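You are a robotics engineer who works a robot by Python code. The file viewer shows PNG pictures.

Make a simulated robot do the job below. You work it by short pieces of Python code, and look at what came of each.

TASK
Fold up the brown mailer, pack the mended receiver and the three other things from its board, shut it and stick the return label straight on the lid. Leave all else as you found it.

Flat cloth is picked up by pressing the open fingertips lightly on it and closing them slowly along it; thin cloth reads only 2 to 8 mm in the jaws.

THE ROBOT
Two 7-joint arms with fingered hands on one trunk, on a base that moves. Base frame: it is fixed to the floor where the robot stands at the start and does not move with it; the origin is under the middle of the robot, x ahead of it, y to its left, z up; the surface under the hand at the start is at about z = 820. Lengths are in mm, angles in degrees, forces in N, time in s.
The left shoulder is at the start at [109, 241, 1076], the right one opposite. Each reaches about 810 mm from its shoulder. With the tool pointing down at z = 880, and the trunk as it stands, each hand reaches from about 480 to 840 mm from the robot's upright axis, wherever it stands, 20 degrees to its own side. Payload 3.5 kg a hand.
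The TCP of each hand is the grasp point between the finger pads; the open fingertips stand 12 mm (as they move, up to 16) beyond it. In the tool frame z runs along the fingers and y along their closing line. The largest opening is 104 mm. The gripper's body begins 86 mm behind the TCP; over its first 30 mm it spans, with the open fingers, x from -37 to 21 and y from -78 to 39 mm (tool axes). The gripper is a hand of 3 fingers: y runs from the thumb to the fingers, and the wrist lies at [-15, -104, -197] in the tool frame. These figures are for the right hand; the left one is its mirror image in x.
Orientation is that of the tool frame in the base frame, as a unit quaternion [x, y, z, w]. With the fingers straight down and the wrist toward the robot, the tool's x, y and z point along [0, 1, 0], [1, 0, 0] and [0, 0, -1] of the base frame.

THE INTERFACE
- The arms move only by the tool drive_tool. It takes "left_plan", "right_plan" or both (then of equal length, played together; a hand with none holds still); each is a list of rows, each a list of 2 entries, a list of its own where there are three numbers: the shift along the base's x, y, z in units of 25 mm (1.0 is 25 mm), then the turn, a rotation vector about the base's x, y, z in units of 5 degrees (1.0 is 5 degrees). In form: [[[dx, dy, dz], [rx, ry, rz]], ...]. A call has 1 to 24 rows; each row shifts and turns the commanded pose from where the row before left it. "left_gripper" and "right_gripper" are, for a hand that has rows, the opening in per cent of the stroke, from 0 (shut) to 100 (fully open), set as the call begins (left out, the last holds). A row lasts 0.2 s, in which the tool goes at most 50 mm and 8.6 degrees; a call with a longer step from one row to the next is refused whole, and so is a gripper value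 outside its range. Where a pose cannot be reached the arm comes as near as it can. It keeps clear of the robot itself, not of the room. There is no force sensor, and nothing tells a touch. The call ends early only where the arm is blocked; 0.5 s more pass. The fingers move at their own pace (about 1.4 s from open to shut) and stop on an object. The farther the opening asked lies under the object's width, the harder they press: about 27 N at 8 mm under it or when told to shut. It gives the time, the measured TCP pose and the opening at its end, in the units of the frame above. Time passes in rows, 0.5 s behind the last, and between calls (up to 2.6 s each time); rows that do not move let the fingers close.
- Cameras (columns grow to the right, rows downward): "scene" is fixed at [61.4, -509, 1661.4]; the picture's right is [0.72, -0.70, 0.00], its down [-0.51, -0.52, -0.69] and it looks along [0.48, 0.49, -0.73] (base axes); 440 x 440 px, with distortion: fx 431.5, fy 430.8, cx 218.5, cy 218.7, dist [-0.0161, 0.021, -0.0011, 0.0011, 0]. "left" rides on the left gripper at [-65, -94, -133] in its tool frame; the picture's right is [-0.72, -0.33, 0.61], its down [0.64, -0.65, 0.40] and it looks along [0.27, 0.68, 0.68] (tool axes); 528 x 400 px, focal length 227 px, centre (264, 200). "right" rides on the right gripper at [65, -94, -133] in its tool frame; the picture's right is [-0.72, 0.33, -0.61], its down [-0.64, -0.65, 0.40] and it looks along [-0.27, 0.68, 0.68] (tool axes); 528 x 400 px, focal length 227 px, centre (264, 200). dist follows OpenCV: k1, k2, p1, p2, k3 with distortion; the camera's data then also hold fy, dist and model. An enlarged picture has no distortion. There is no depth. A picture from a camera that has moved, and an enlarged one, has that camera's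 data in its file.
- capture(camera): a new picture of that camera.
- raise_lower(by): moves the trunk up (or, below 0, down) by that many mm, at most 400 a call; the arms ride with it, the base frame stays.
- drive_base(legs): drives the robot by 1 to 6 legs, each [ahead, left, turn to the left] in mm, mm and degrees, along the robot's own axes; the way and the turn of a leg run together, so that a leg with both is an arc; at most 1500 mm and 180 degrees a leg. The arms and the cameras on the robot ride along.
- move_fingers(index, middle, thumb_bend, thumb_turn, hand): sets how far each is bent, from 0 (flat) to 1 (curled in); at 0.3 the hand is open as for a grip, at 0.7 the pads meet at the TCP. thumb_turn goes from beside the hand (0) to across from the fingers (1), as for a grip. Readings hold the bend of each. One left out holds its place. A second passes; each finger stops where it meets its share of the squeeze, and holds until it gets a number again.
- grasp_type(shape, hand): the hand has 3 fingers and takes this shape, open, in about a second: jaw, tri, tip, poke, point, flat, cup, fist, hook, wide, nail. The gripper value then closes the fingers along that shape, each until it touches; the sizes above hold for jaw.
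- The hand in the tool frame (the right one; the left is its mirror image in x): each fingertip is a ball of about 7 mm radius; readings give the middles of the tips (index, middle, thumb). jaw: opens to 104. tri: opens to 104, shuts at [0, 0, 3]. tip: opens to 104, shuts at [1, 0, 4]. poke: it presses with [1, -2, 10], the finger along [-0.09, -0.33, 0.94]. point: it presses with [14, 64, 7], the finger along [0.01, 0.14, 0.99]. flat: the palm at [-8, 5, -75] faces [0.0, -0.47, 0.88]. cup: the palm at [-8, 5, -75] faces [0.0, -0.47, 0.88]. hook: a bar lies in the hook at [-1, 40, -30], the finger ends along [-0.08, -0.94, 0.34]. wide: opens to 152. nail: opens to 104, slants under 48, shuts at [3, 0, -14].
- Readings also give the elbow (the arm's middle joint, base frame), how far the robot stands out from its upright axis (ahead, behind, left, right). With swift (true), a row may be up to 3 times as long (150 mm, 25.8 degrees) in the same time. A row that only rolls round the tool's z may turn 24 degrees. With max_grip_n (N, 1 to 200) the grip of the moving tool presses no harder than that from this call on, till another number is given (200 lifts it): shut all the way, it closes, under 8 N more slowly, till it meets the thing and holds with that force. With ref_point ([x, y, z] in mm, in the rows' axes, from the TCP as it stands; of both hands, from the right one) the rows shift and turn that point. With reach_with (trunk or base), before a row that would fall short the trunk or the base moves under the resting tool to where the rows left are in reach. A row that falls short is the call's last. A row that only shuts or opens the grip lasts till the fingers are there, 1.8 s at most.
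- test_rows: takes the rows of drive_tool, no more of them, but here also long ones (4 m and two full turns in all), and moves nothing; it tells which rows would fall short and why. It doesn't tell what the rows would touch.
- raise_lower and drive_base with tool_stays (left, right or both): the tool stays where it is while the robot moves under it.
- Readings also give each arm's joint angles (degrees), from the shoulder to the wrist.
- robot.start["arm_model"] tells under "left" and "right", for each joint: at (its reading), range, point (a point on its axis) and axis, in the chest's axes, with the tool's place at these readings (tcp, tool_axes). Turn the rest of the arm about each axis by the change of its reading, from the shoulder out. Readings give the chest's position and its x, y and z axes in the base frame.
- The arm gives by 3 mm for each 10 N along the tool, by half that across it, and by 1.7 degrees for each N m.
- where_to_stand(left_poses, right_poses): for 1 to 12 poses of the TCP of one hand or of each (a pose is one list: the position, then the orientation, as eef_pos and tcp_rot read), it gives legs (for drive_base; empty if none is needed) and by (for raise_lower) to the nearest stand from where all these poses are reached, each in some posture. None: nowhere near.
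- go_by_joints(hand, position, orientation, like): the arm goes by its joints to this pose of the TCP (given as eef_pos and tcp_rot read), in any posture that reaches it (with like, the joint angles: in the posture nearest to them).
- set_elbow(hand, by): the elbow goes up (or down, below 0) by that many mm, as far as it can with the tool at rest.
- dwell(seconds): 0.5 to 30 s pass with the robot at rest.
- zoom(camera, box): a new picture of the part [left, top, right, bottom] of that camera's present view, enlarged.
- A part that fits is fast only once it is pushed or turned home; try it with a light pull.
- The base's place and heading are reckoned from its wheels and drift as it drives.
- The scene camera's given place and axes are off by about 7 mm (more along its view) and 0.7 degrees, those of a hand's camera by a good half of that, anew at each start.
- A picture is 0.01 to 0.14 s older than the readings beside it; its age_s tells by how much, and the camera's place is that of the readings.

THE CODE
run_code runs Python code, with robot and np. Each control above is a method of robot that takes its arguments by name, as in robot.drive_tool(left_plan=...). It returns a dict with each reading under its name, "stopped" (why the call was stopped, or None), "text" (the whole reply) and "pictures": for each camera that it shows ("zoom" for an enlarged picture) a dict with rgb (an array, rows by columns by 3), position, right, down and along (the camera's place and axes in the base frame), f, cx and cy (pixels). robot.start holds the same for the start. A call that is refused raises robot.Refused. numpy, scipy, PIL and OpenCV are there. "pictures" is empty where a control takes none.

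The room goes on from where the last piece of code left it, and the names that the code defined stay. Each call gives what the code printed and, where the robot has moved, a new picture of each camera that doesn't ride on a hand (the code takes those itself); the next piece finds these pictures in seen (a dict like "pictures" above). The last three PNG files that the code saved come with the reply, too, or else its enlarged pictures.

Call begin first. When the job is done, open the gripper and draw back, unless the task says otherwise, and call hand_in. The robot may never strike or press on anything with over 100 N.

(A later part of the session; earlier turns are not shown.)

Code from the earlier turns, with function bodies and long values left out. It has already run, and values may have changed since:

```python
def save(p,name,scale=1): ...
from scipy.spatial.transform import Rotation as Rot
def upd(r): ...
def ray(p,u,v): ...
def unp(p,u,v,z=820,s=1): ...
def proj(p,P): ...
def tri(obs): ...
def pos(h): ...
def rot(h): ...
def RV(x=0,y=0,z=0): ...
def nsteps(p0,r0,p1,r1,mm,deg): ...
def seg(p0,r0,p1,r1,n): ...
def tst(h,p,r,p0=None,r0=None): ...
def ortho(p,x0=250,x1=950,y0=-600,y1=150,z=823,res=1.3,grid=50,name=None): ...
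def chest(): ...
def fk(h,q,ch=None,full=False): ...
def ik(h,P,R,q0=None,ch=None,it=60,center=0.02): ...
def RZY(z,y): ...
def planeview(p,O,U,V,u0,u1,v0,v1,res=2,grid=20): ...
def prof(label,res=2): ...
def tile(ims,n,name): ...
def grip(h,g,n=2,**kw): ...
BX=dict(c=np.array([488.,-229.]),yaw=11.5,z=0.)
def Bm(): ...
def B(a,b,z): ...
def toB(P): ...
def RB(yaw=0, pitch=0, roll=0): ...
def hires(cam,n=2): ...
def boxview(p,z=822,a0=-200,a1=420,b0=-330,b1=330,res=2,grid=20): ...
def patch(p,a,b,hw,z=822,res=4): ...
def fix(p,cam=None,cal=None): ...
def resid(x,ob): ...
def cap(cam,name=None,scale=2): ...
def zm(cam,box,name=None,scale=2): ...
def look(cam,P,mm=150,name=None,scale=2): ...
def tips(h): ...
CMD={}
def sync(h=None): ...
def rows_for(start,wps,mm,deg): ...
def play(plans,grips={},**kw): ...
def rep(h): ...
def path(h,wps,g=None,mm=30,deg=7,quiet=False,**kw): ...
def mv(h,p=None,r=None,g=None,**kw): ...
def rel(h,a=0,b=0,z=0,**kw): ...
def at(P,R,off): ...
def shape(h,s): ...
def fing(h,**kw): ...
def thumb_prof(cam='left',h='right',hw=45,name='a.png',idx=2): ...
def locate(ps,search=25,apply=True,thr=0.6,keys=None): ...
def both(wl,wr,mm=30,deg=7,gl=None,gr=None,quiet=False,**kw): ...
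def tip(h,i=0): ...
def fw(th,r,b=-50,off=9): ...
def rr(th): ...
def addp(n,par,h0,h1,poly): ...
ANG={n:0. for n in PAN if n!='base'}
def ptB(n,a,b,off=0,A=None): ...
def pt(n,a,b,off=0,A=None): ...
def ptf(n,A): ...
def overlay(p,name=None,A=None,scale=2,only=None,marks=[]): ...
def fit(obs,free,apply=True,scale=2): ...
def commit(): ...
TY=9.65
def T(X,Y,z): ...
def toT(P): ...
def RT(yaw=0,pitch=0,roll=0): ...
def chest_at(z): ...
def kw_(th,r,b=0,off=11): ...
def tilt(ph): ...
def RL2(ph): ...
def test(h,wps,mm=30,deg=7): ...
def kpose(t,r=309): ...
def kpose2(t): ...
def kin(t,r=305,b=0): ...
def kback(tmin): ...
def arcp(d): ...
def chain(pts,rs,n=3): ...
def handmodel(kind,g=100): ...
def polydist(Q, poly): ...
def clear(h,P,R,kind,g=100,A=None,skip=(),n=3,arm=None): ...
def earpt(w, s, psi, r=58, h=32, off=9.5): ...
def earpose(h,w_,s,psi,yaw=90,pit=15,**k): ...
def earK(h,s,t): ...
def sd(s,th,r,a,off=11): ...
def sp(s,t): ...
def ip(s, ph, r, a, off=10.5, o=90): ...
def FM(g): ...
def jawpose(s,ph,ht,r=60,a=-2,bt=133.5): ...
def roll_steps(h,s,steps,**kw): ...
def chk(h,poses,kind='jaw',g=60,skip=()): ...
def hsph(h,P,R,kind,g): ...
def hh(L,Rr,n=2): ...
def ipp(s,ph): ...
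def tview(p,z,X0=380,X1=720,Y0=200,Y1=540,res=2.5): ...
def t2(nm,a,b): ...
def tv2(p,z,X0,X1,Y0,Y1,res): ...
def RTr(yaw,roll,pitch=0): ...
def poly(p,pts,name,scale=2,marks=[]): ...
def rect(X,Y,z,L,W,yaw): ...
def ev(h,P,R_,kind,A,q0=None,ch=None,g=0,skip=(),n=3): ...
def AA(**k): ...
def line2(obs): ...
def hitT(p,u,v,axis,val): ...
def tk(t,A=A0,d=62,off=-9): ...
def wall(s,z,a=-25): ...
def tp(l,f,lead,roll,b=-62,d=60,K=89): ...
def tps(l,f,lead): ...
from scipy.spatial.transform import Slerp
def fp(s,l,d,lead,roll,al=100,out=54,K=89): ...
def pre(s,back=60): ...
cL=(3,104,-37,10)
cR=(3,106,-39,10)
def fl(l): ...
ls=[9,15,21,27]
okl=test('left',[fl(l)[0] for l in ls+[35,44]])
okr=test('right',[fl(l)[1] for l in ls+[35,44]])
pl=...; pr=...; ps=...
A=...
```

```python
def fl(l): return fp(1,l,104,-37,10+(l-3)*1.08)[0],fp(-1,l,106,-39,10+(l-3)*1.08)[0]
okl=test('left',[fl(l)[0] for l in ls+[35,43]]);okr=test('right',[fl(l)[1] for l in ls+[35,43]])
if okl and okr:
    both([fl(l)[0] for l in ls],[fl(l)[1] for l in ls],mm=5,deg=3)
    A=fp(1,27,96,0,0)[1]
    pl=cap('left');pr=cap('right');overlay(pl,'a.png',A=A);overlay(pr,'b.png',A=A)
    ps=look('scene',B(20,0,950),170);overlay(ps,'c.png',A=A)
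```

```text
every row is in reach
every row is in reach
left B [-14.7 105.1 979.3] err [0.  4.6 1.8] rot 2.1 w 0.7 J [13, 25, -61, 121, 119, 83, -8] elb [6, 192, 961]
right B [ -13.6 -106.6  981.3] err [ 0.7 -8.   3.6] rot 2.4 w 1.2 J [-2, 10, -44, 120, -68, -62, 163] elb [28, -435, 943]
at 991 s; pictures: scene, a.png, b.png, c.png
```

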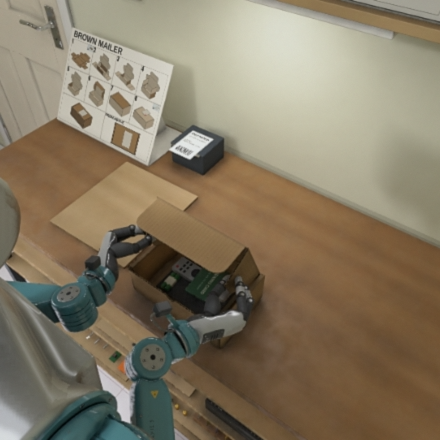

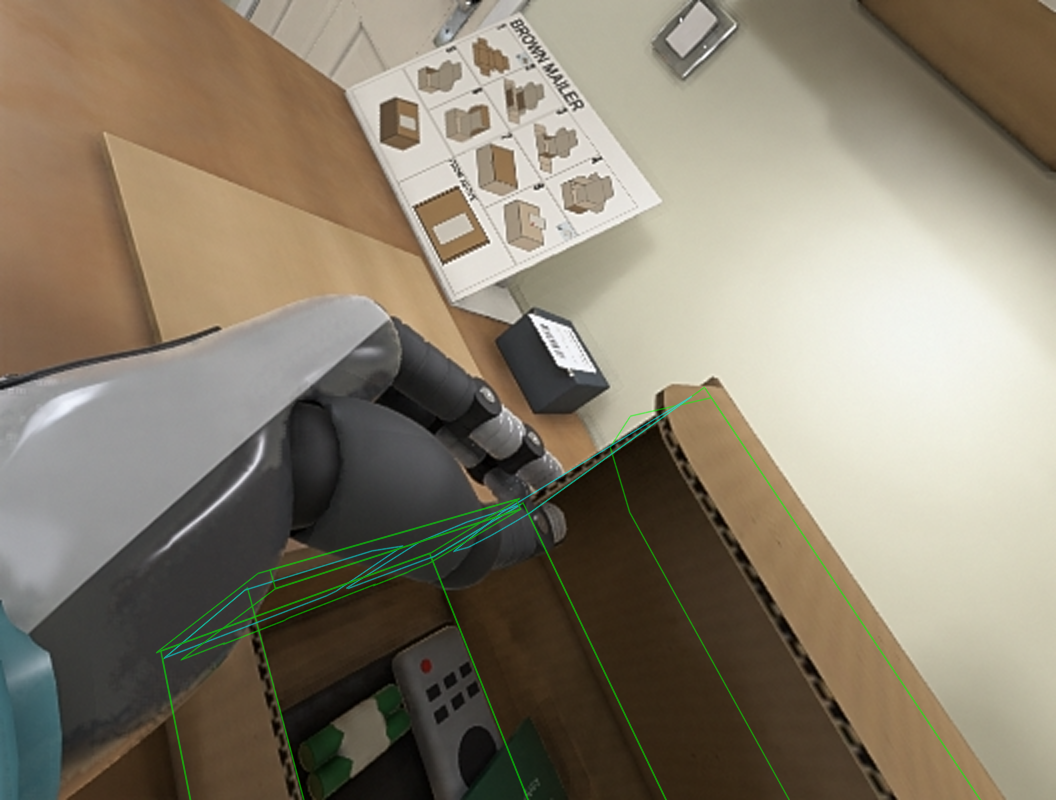

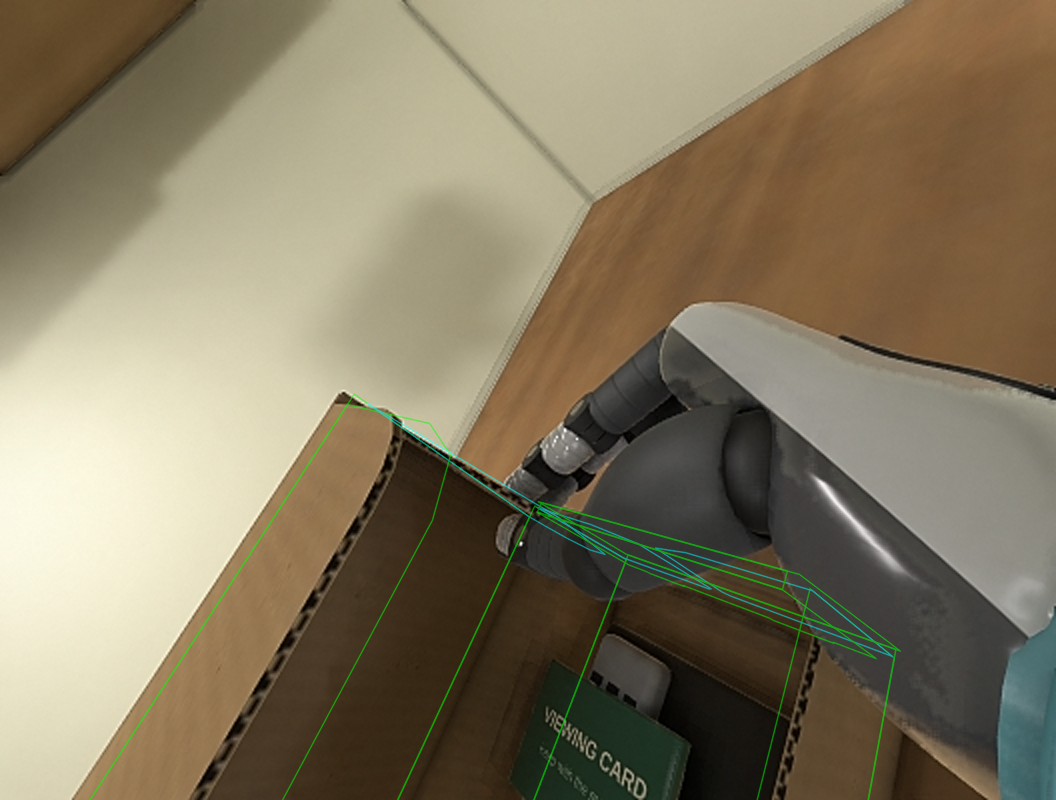

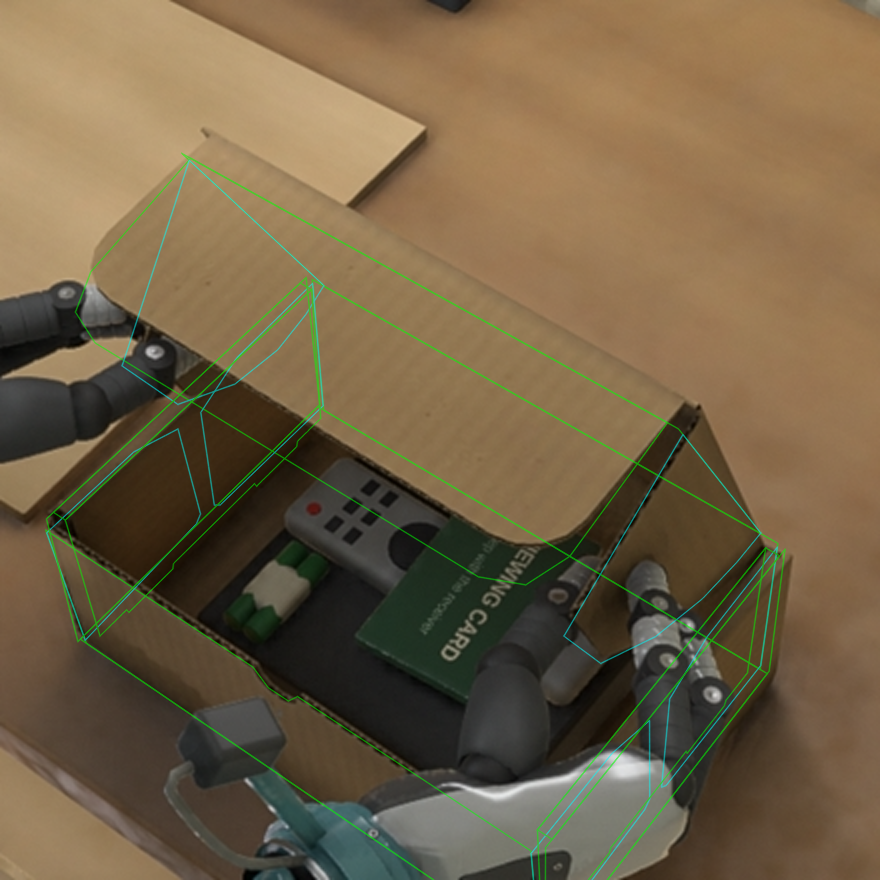

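```python
ls=[33,39,45]
okl=test('left',[fl(l)[0] for l in ls]);okr=test('right',[fl(l)[1] for l in ls])
if not okr: ls=[33,38,43]
both([fl(l)[0] for l in ls],[fl(l)[1] for l in ls],mm=5,deg=3)
print(toB(tips('left')),toB(tips('right')))
A=fp(1,40,96,0,0)[1]
pl=cap('left');pr=cap('right');overlay(pl,'a.png',A=A);overlay(pr,'b.png',A=A)
ps=look('scene',B(20,0,950),170);overlay(ps,'c.png',A=A)
```

```text
every row is in reach
every row is in reach
left B [-30.9 106.  947.8] err [-0.6  5.4  2. ] rot 2.0 w 1.9 J [10, 27, -62, 119, 118, 78, 1] elb [-14, 198, 963]
right B [ -31.2 -105.1  947.2] err [-1.2 -6.3  1.1] rot 2.3 w 2.0 J [-7, 13, -42, 118, -69, -56, 171] elb [12, -446, 948]
[[-23.1 109.6 951.8]
 [-24.2 110.2 935.9]
 [-33.6  94.4 950.5]] [[ -23.6 -109.9  951.9]
 [ -23.1 -110.1  933.5]
 [ -33.1  -92.   949.6]]
at 993 s; pictures: scene, a.png, b.png, c.png
```

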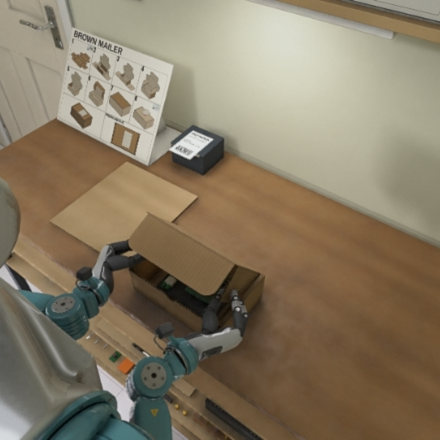

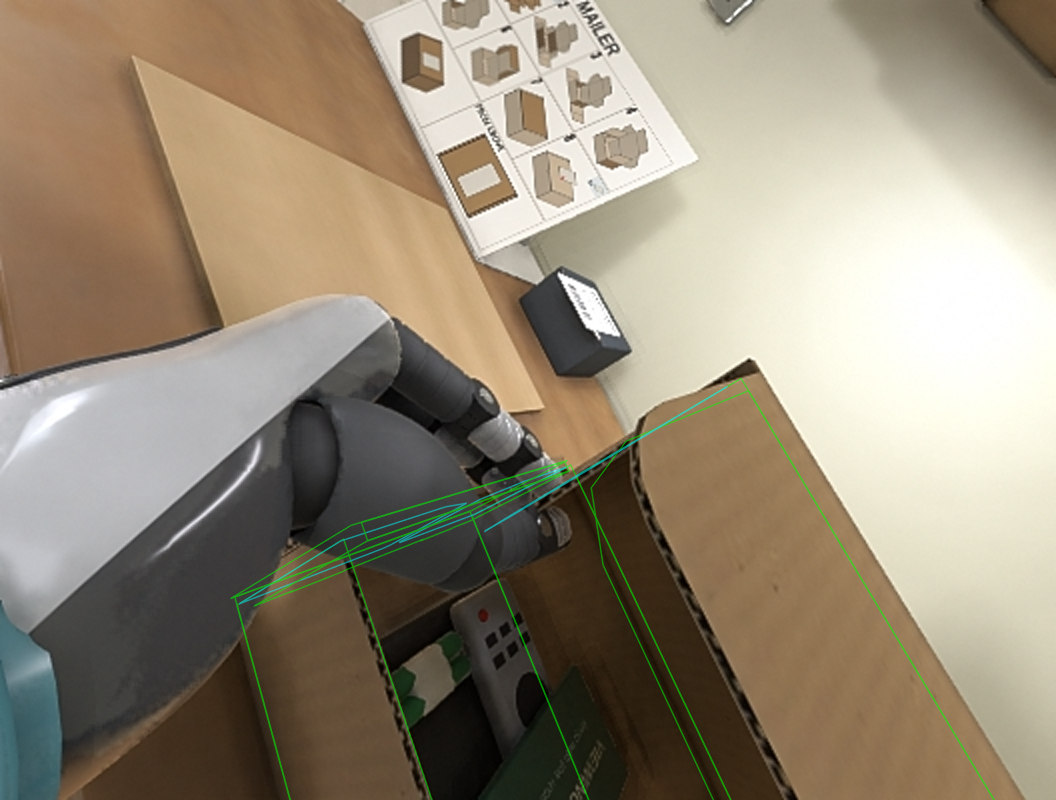

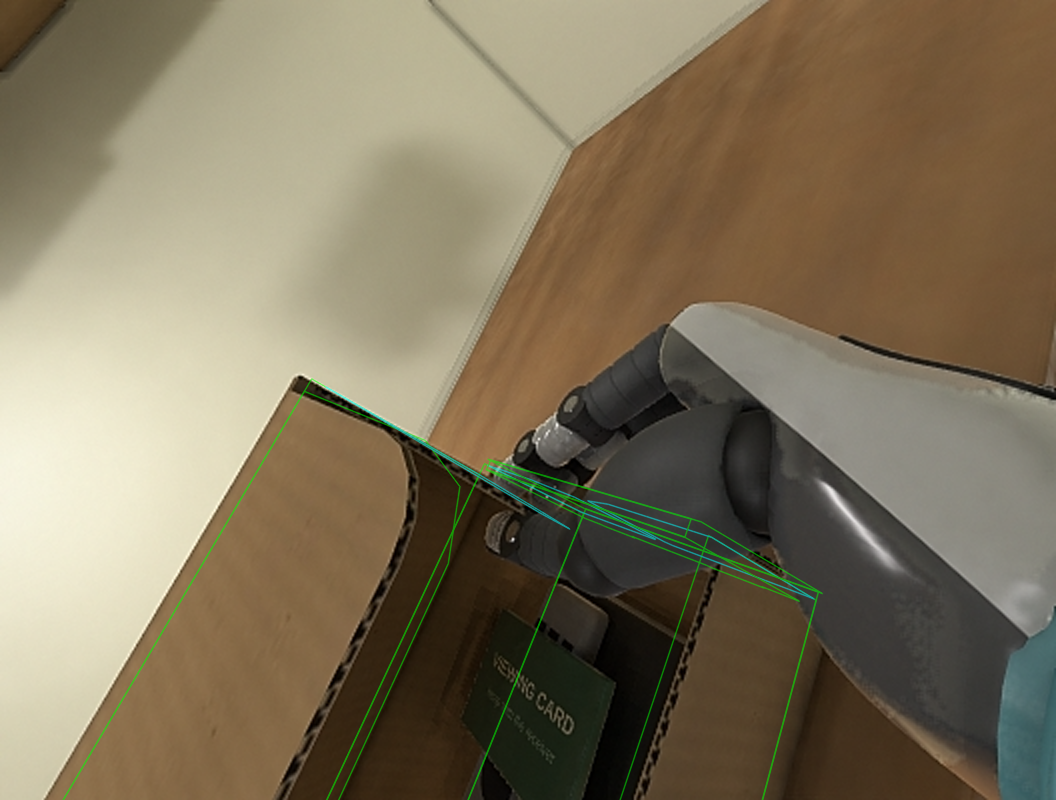

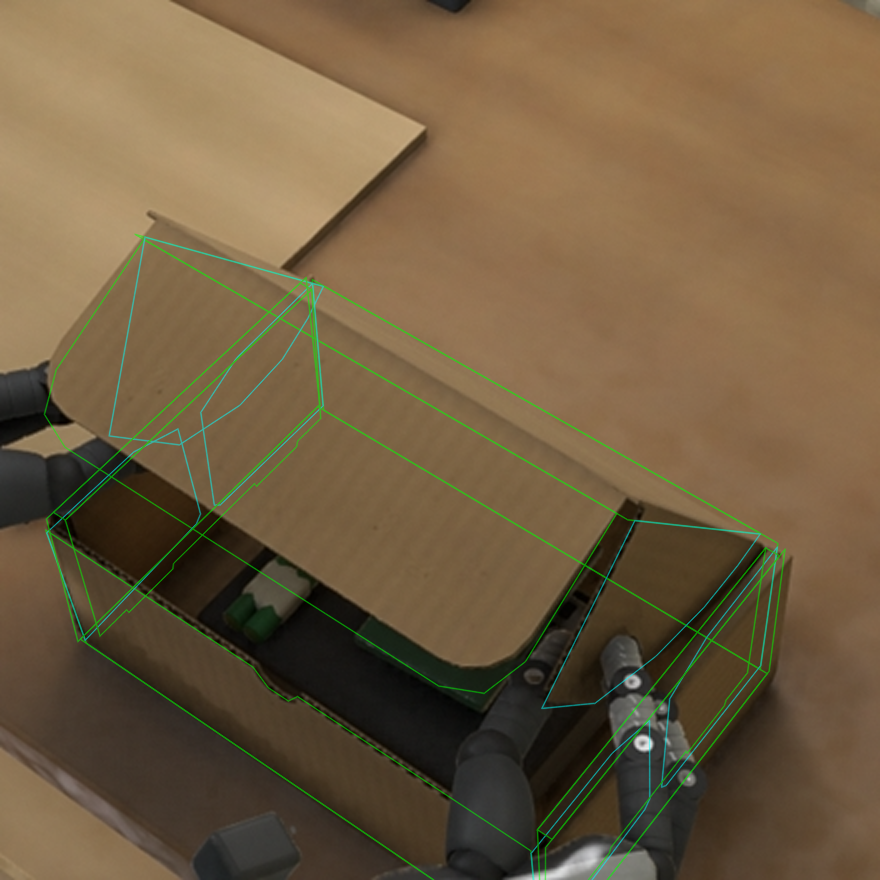

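```python
ANG.update(K=89,lid=38,dL=96,dR=90,tuck=75)
P,R_=CMD['right']
mv('right',P+Bm().apply([0,-14,1]),R_,mm=4)
grip('right',24,3);print(toB(tips('right')))
P,R_=CMD['right']
wps=[(P+Bm().apply([-22,-2,6]),R_),(P+Bm().apply([-48,-14,10]),R_),(P+Bm().apply([-62,-70,16]),RV(z=12)*R_)]
for P1,R1 in wps: print(clear('right',P1,R1,'jaw',24,n=3))
if test('right',wps):
    path('right',wps,mm=12)
ps=look('scene',B(20,0,950),170);overlay(ps,'c.png')
pr=cap('right');overlay(pr,'b.png')
```

```text
right B [ -29.1 -114.6  947.5] err [ 0.8 -1.8  0.4] rot 1.4 w 2.7 J [-10, 12, -38, 119, -68, -51, 170] elb [-1, -450, 950]
[[ -20.  -127.1  948.1]
 [ -19.5 -126.5  931.8]
 [ -37.6  -96.5  952.8]]
middle-dR 5 index-dR 9 thumb-dR 9
thumb-dR 23 index-dR 23 middle-sR 24
thumb-dR 64 thumb-oR 66 thumb-sR 67
every row is in reach
right B [ -91.8 -181.5  963.2] err [0.1 1.4 0.1] rot 0.3 w 27.1 J [-29, 32, -22, 134, -57, -32, 173] elb [-54, -560, 1010]
at 999 s; pictures: scene, c.png, b.png
```

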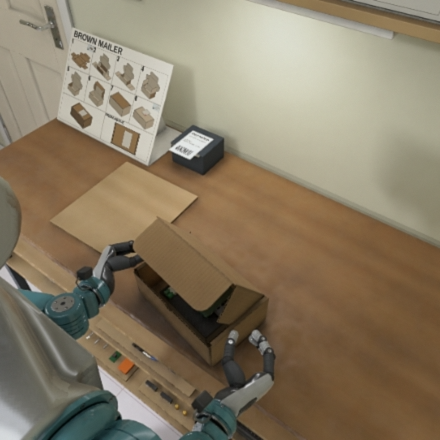

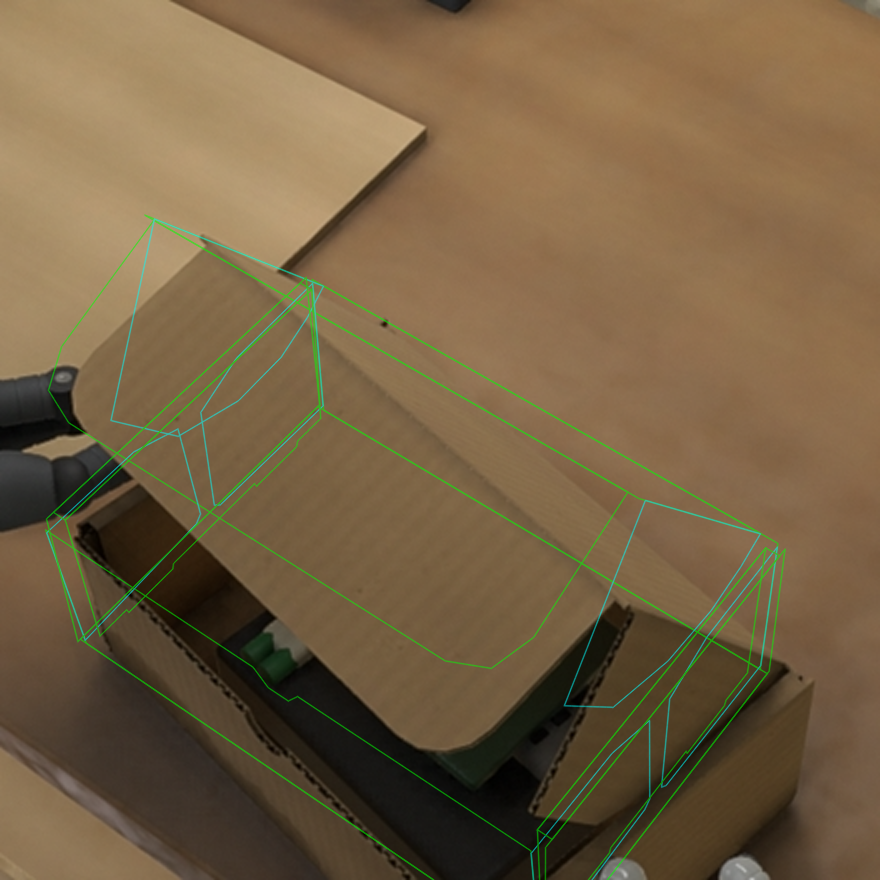

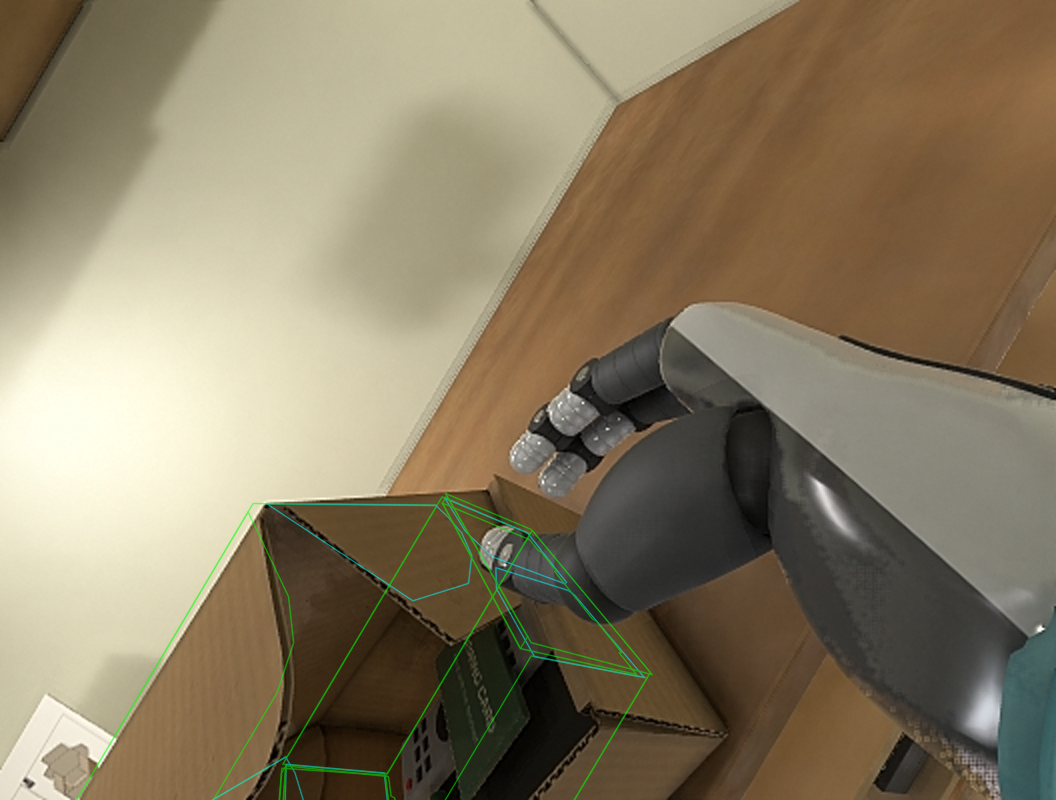

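```python
rep('left')
ps=look('scene',B(0,-20,910),200,'a.png');pl=cap('left','b.png');pr=cap('right','c.png')
```

```text
left B [-31.4 100.2 946.6] err [-1.1 -0.4  0.8] rot 0.5 w 0.0 J [10, 28, -62, 120, 119, 77, 1] elb [-13, 203, 965]
at 999 s; pictures: a.png, b.png, c.png
```

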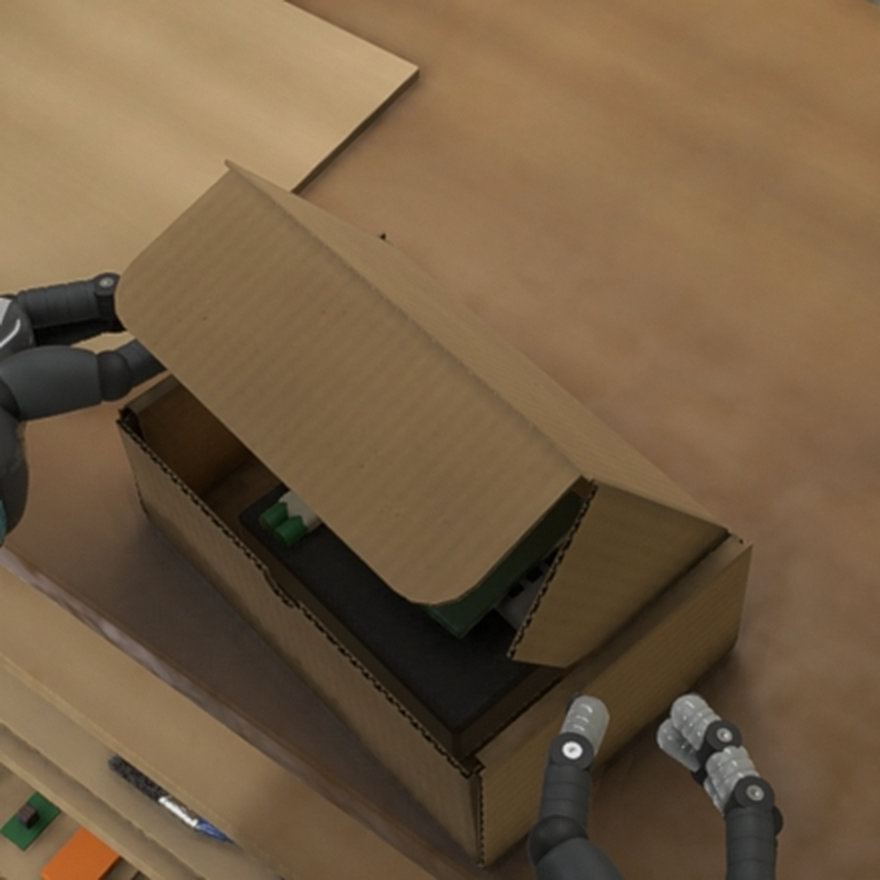

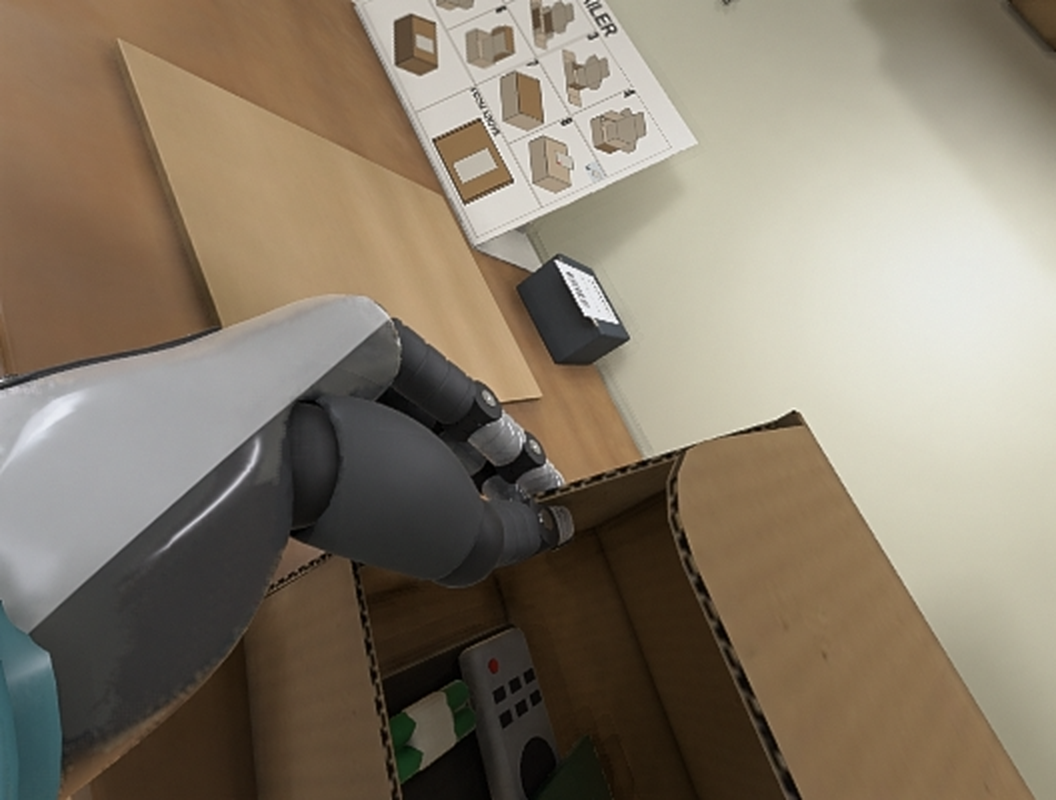

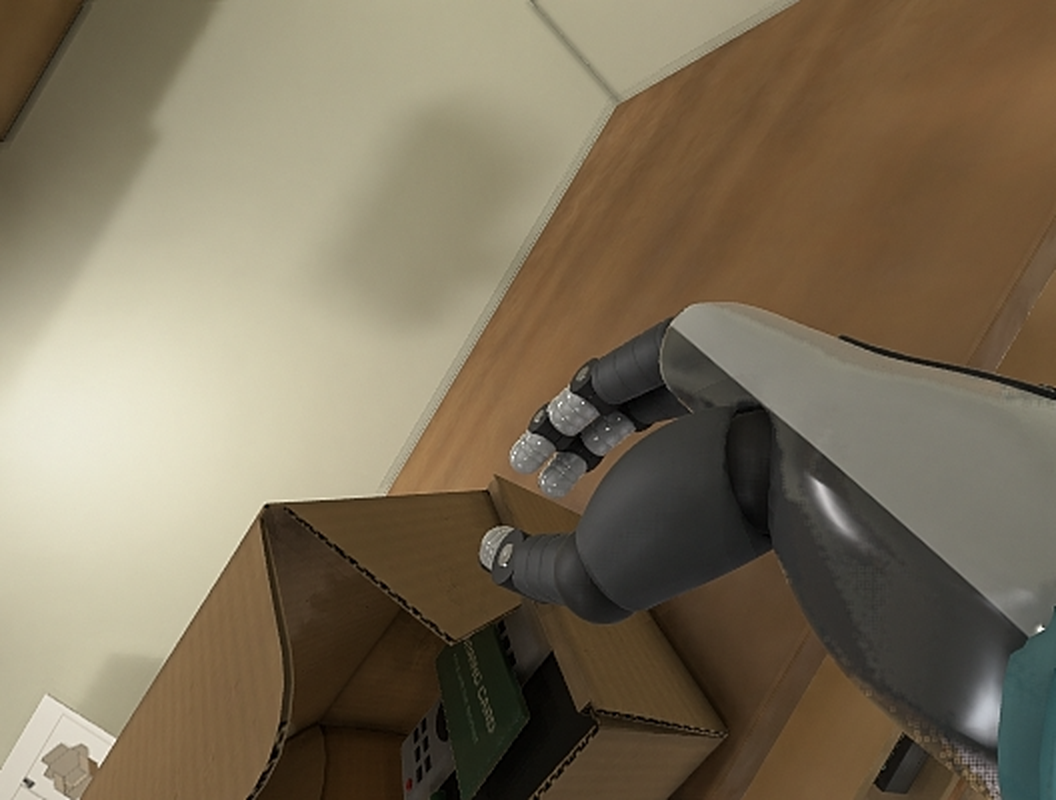

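```python
obs=[(ps,'base',-79,-123,484,868),(ps,'sR',-79,-210.5,483,772),(ps,'sL',-79,210.5,122,409),(ps,'sR',79,-210.5,750,545),(ps,'base',79,-123,734,645),(ps,'lid',322,-112,588,478),(ps,'lid',322,112,228,161),(ps,'dR',287.5,-190.5,512,656),(ps,'dR',235,-190.5,566,667),(ps,'F',-166.5,11,266,572),(ps,'F',-166.5,-11,297,606),
 (pr,'base',-79,-123,726,733),(pr,'sR',-79,-210.5,597,711),(pr,'sR',79,-210.5,497,476),(pr,'lid',322,-112,264,506),(pr,'dR',287.5,-190.5,452,642),
 (pl,'lid',322,112,796,412),(pl,'sL',-79,210.5,335,553),(pl,'dL',287.5,190.5,536,497)]
ANG['rz']=-12
fit(obs,['da','db','rz','lid','dR','dL']);commit()
overlay(ps,'a.png');overlay(pl,'b.png');overlay(pr,'c.png')
```

```text
{'da': -23.0, 'db': -26.0, 'rz': -10.6, 'lid': 36.9, 'dR': 88.4, 'dL': 84.9} res [ 2.   3.   3.2  3.   3.1  1.9  3.2  1.5  1.6  3.3  2.7  2.9  3.9  3.7  2.7  3.7  3.9 10.2  0.1]
{'c': array([ 394.1, -114.5]), 'yaw': np.float64(-0.9994389813835198), 'z': 0.0} T [430.   20.5] -10.64943898138352
at 999 s; pictures: a.png, b.png, c.png
```

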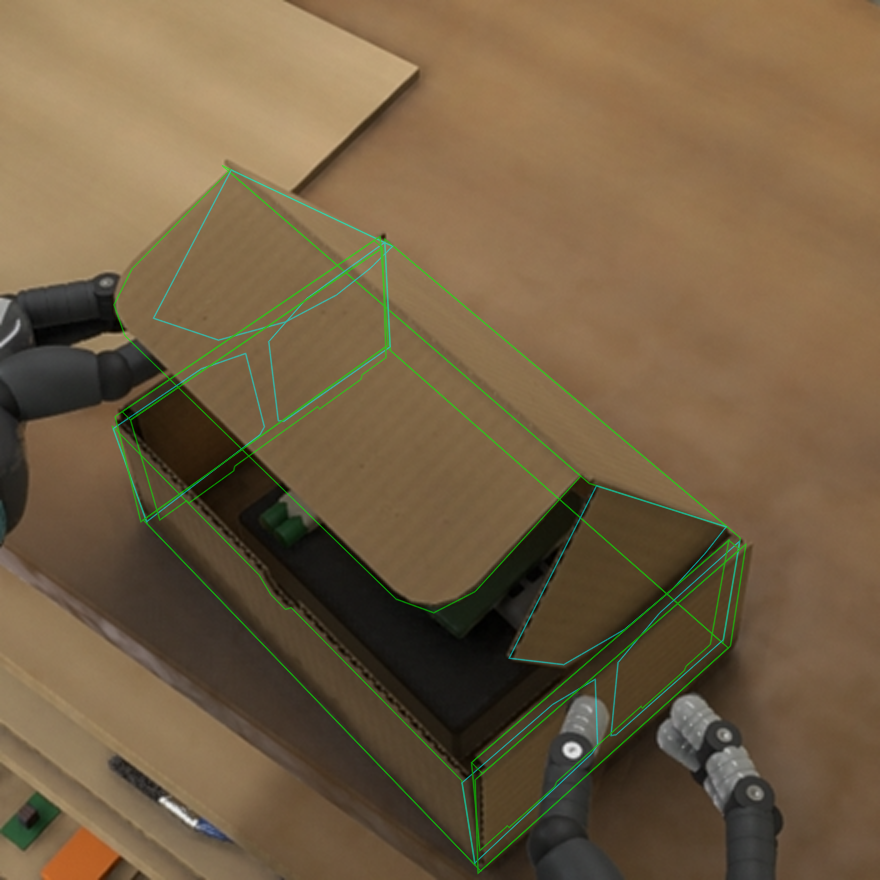

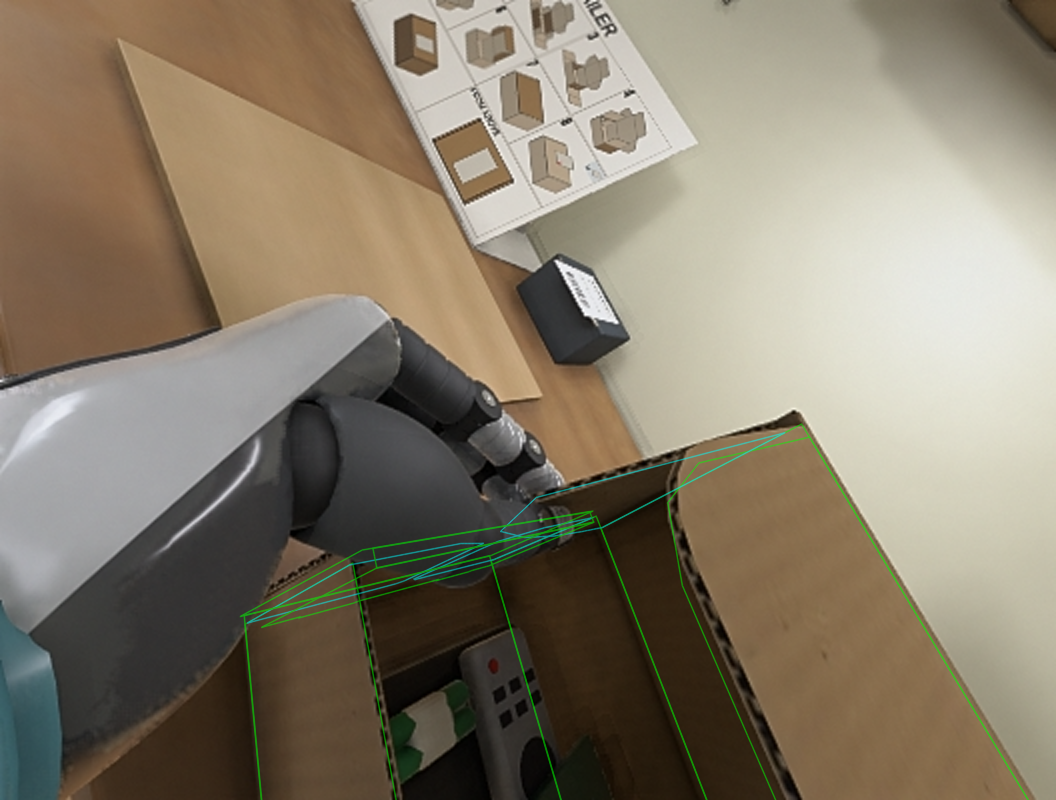

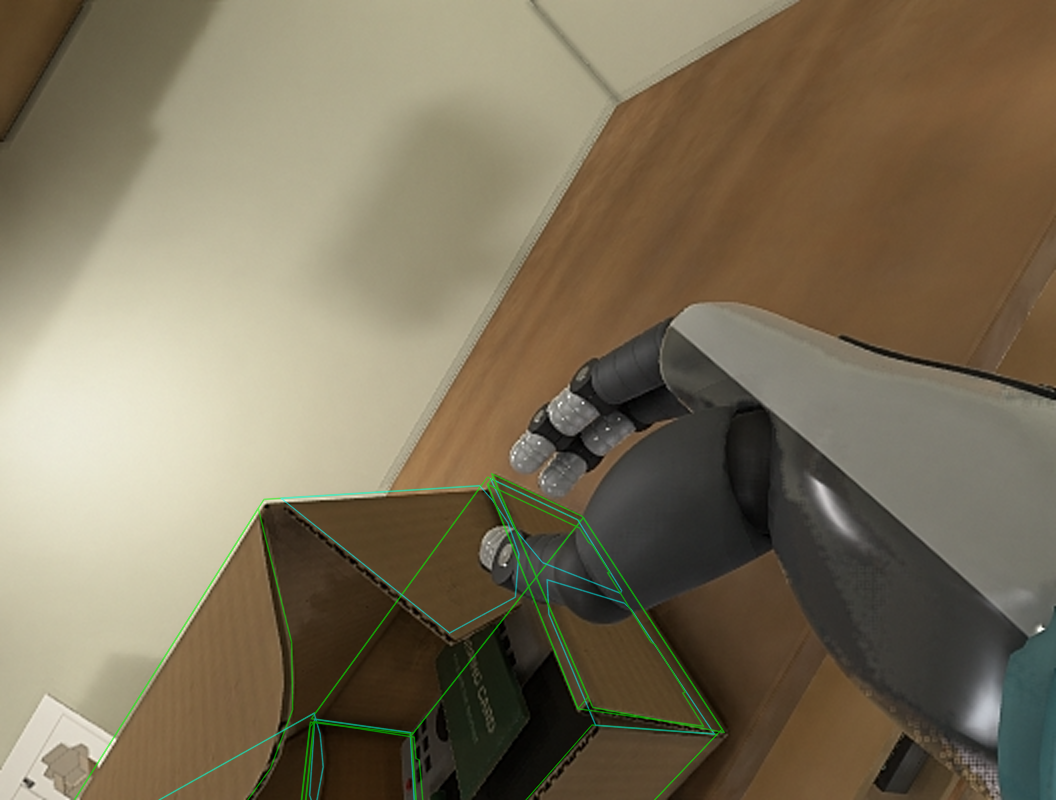

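```python
ANG.update(dL=87.5,dR=88.3)
Rp=RB(50,45)
Pp=at(B(-90,-88,868),Rp,[0,0,3.5])[0]
sr=Slerp([0,1],Rot.concatenate([CMD['right'][1],Rp]))
print(toB(CMD['right'][0]))
wr=[(B(-95,-215,975),sr(0.35)),(B(-115,-190,950),sr(0.8)),(Pp+Bm().apply([-30,-25,10]),Rp),(Pp+Bm().apply([-12,0,0]),Rp),(Pp,Rp)]
q=None
for P,R_ in wr: q,s=ev('right',P,R_,'jaw',ANG,q,g=2);print(np.round(q).astype(int).tolist(),s)
ok=test('right',wr)
def LOC(P,R_): return (toB(P),Bm().inv()*R_)
def GLO(l): return (B(*l[0]),Bm()*l[1])
lL=LOC(*CMD['left']);lR=LOC(Pp,Rp)
BX0=dict(BX);c0=np.array(BX['c']);y0=BX['yaw'];c1=T(480,40,0)[:2];y1=TY-2
WL=[];WR=[]
for f in np.linspace(0,1,6)[1:]:
    BX['c']=c0+(c1-c0)*f;BX['yaw']=y0+(y1-y0)*f;WL.append(GLO(lL));WR.append(GLO(lR))
BX.update(BX0)
test('left',WL);test('right',wr+WR)
```

```text
[ -38.8 -166.9  963.1]
[-48, 16, 9, 136, -49, 12, 131] e 0 m 8 elb [-154, -514, 1049] | index-dR 96 thumb-dR 98 thumb-oR 98
[-45, 20, 11, 135, -66, 28, 106] e 0 m 9 elb [-135, -531, 1042] | index-oR 71 middle-oR 73 index-F 73
[-35, 22, -10, 127, -82, 19, 89] e 0 m 17 elb [-97, -529, 1012] | middle-F 14 middle-eFR 16 middle-oR 20
[-27, 27, -20, 123, -86, 10, 96] e 0 m 21 elb [-54, -542, 998] | middle-F -3 index-F 10 thumb-F 15
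[-22, 33, -25, 122, -83, 4, 97] e 0 m 22 elb [-24, -562, 1000] | middle-F -4 index-F -2 thumb-F 3
every row is in reach
every row is in reach
every row is in reach
at 999 s; pictures: scene
```

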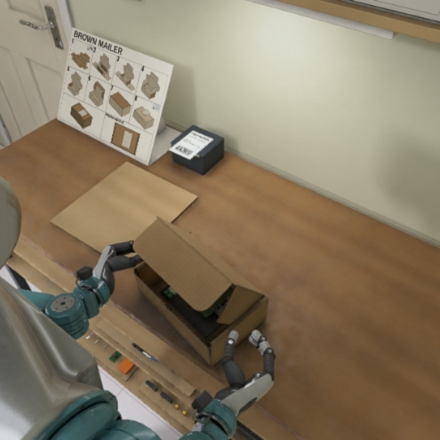

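```python
Pp=Pp+Bm().apply([-15,0,0])
wr=[(B(-95,-215,975),sr(0.35)),(B(-115,-190,950),sr(0.8)),(Pp+Bm().apply([-18,-20,10]),Rp),(Pp,Rp)]
path('right',wr[:3],g=0,max_grip_n=12);path('right',wr[3:],mm=8)
lR=LOC(Pp,Rp);WL=[];WR=[]
for f in np.linspace(0,1,6)[1:]:
    BX['c']=c0+(c1-c0)*f;BX['yaw']=y0+(y1-y0)*f;WL.append(GLO(lL));WR.append(GLO(lR))
both(WL,WR,mm=7,deg=2)
ps=look('scene',B(0,0,910),220);overlay(ps,'a.png');pl=cap('left');overlay(pl,'b.png');pr=cap('right');overlay(pr,'c.png')
```

```text
right B [-126.4 -108.5  881.1] err [-1.8  1.4  0.6] rot 0.6 w 0.0 J [-37, 14, -6, 127, -88, 26, 91] elb [-118, -489, 1007]
right B [-106.   -88.1  870.5] err [0.6 1.8 0. ] rot 0.4 w 0.0 J [-31, 12, -9, 123, -93, 26, 94] elb [-95, -480, 988]
left B [-31.9 121.7 946.6] err [-1.3 -1.3  0.8] rot 0.5 w 0.0 J [12, 22, -58, 114, 120, 81, 0] elb [6, 180, 958]
right B [-107.3  -90.2  871.4] err [-0.7 -0.3  0.9] rot 0.6 w 0.0 J [-15, 17, -10, 114, -93, 34, 102] elb [-11, -488, 961]
at 1006 s; pictures: scene, a.png, b.png, c.png
```

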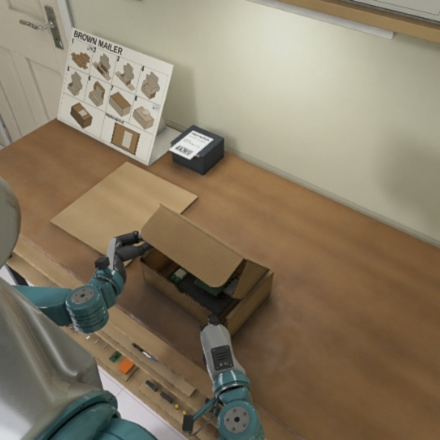

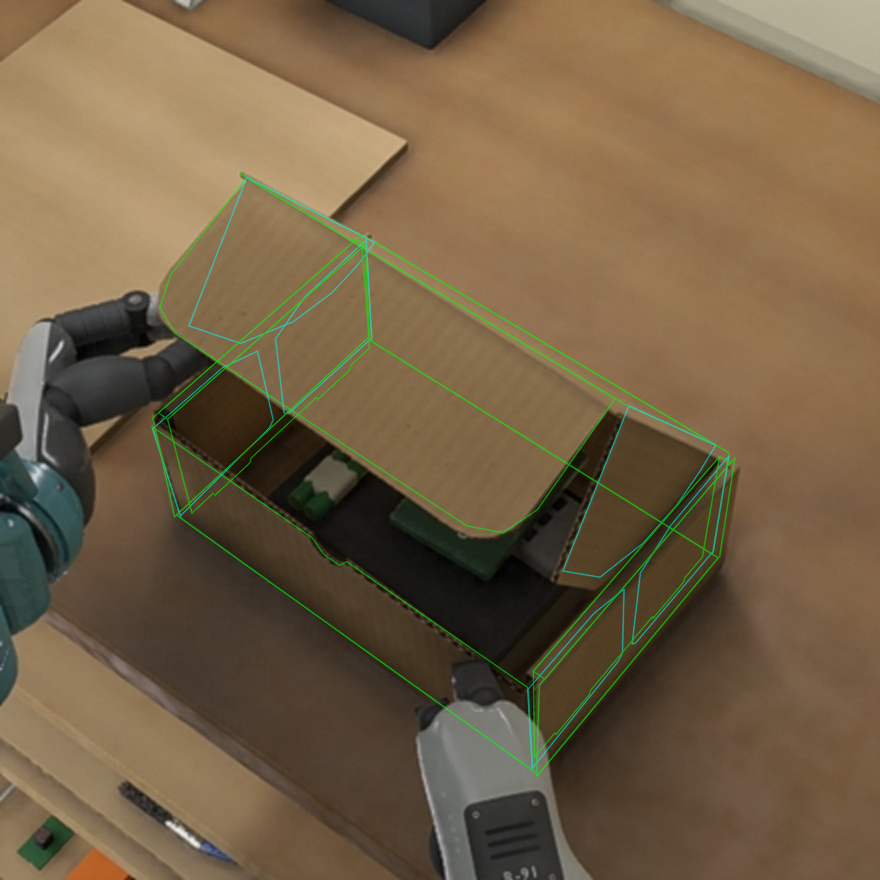

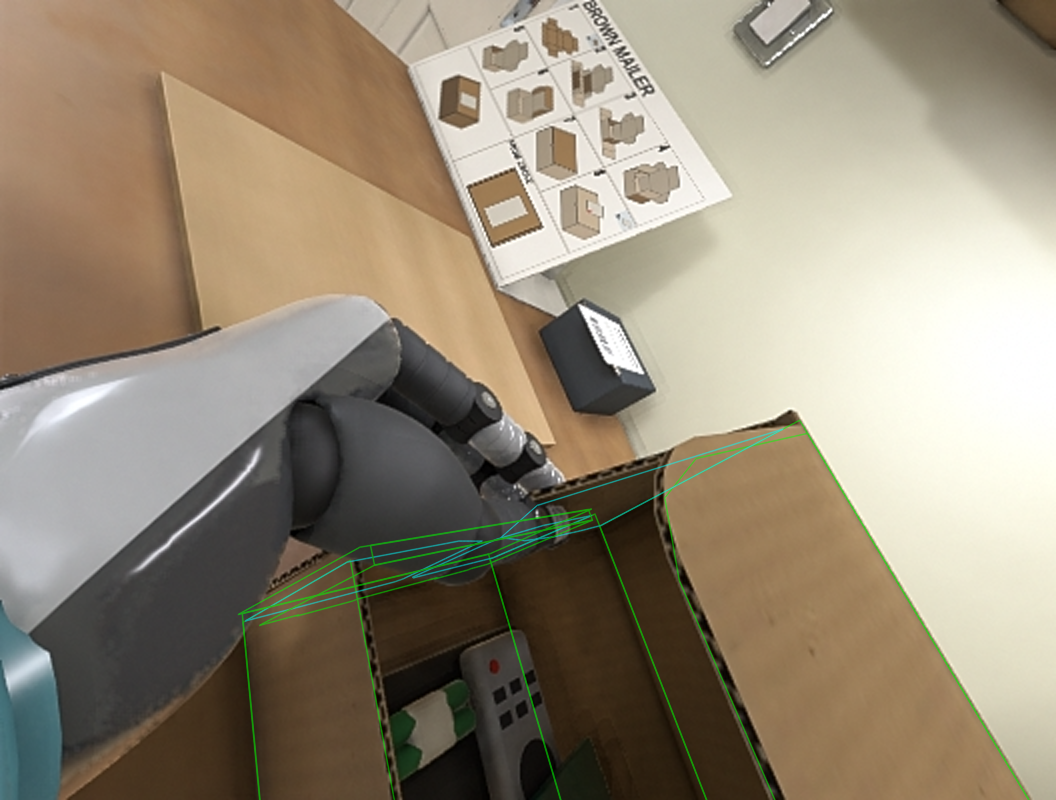

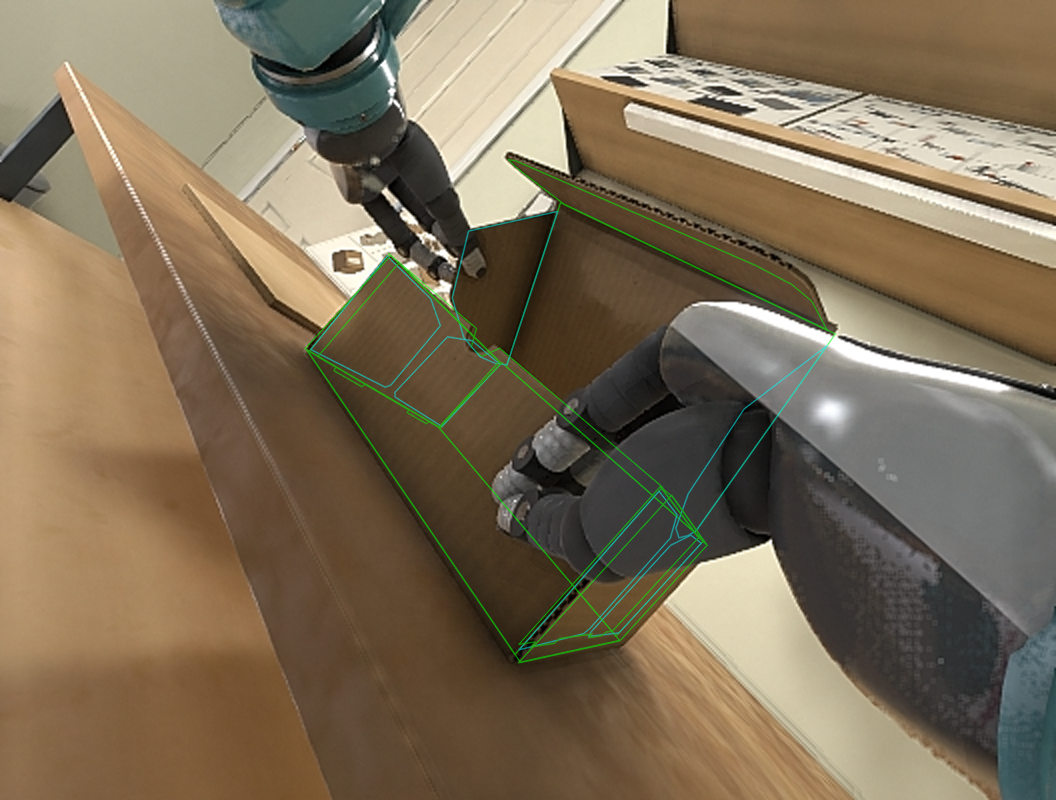

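```python
P,R_=CMD['right']
mv('right',P+Bm().apply([-20,-15,5]),R_,quiet=True)
grip('left',24,3)
P,R_=CMD['left']
wps=[(P+Bm().apply([-22,2,6]),R_),(P+Bm().apply([-48,14,10]),R_),(P+Bm().apply([-62,70,16]),RV(z=-12)*R_)]
for P1,R1 in wps: print(clear('left',P1,R1,'jaw',24,n=3))
if test('left',wps): path('left',wps,mm=12)
def tj(l,f,rf=48,d=44,b=0,roll=20,off=8.5,K=89.5):
    A=AA(K=K,lid=l-(K-90),tuck=f);F_=toB(pt('lid',322-rf,b,-off,A));T_=toB(pt('tuck',322+d,b,-off,A));v=F_-T_;L=np.linalg.norm(v)
    pit=np.degrees(np.arctan2(v[2],v[0]));R_=RB(0,pit,roll);g=(L-15)/1.03
    return at(B(*(F_+T_)/2),R_,[0,0,3.3]),g,pit,A
for roll in (10,25):
  q=None
  for l,f in ((37,75),(44,90),(50,106),(60,108),(67,108)):
    (P,R_),g,pit,A=tj(l,f,roll=roll);q,s=ev('right',P,R_,'jaw',A,q if q is not None else [70,30,-60,120,50,-80,50],g=g,n=4);print(roll,l,f,'g %.0f pit %.0f'%(g,pit),np.round(q).astype(int).tolist(),s)
pl=cap('left');overlay(pl,'b.png');p=look('left',B(20,112,915),80,'a.png')
```

```text
thumb-dL 5 middle-dL 16 index-dL 18
thumb-dL 21 middle-sL 31 middle-oL 31
thumb-dL 66 thumb-oL 69 thumb-sL 70
every row is in reach
left B [-91.6 192.9 960.9] err [ 0.9 -0.1 -0.9] rot 0.4 w 26.8 J [3, 50, -58, 132, 123, 72, 10] elb [-57, 295, 1029]
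10 37 75 g 66 pit -17 [82, 18, -75, 98, 60, -90, 81] e 0 m 25 elb [342, -415, 1179] | middle-lid -4 index-lid -1 thumb-tuck 0 thumb-lid 30
10 44 90 g 60 pit -3 [83, 21, -86, 112, 45, -86, 95] e 0 m 29 elb [341, -431, 1183] | middle-lid -4 index-lid -1 thumb-tuck -0 thumb-lid 28
10 50 106 g 52 pit 10 [78, 21, -91, 119, 24, -90, 101] e 0 m 25 elb [334, -433, 1156] | middle-lid -3 index-lid -1 thumb-tuck -0 thumb-lid 26
10 60 108 g 51 pit 21 [66, 21, -92, 122, 1, -94, 99] e 0 m 21 elb [310, -435, 1099] | middle-lid -3 index-lid -1 thumb-tuck -0 thumb-lid 26
10 67 108 g 51 pit 28 [52, 21, -86, 121, -18, -92, 90] e 0 m 23 elb [268, -441, 1041] | middle-lid -3 index-lid -1 thumb-tuck -0 thumb-F 16
25 37 75 g 66 pit -17 [70, 24, -65, 105, 56, -83, 84] e 0 m 32 elb [322, -453, 1132] | middle-lid -6 thumb-tuck -0 index-lid 1 thumb-lid 30
25 44 90 g 60 pit -3 [67, 28, -72, 117, 37, -78, 92] e 0 m 27 elb [312, -474, 1120] | middle-lid -6 thumb-tuck -0 index-lid 0 thumb-lid 28
25 50 106 g 52 pit 10 [60, 30, -75, 123, 15, -77, 94] e 0 m 21 elb [291, -482, 1086] | middle-lid -5 thumb-tuck -0 index-lid 0 thumb-lid 27
25 60 108 g 51 pit 21 [48, 30, -76, 125, -7, -74, 93] e 0 m 19 elb [254, -488, 1043] | middle-lid -5 thumb-tuck -0 index-lid 0 thumb-lid 27
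25 67 108 g 51 pit 28 [38, 29, -73, 124, -22, -69, 90] e 0 m 20 elb [217, -490, 1012] | middle-lid -5 thumb-tuck -0 index-lid 0 thumb-F 16
at 1011 s; pictures: scene, b.png, a.png
```

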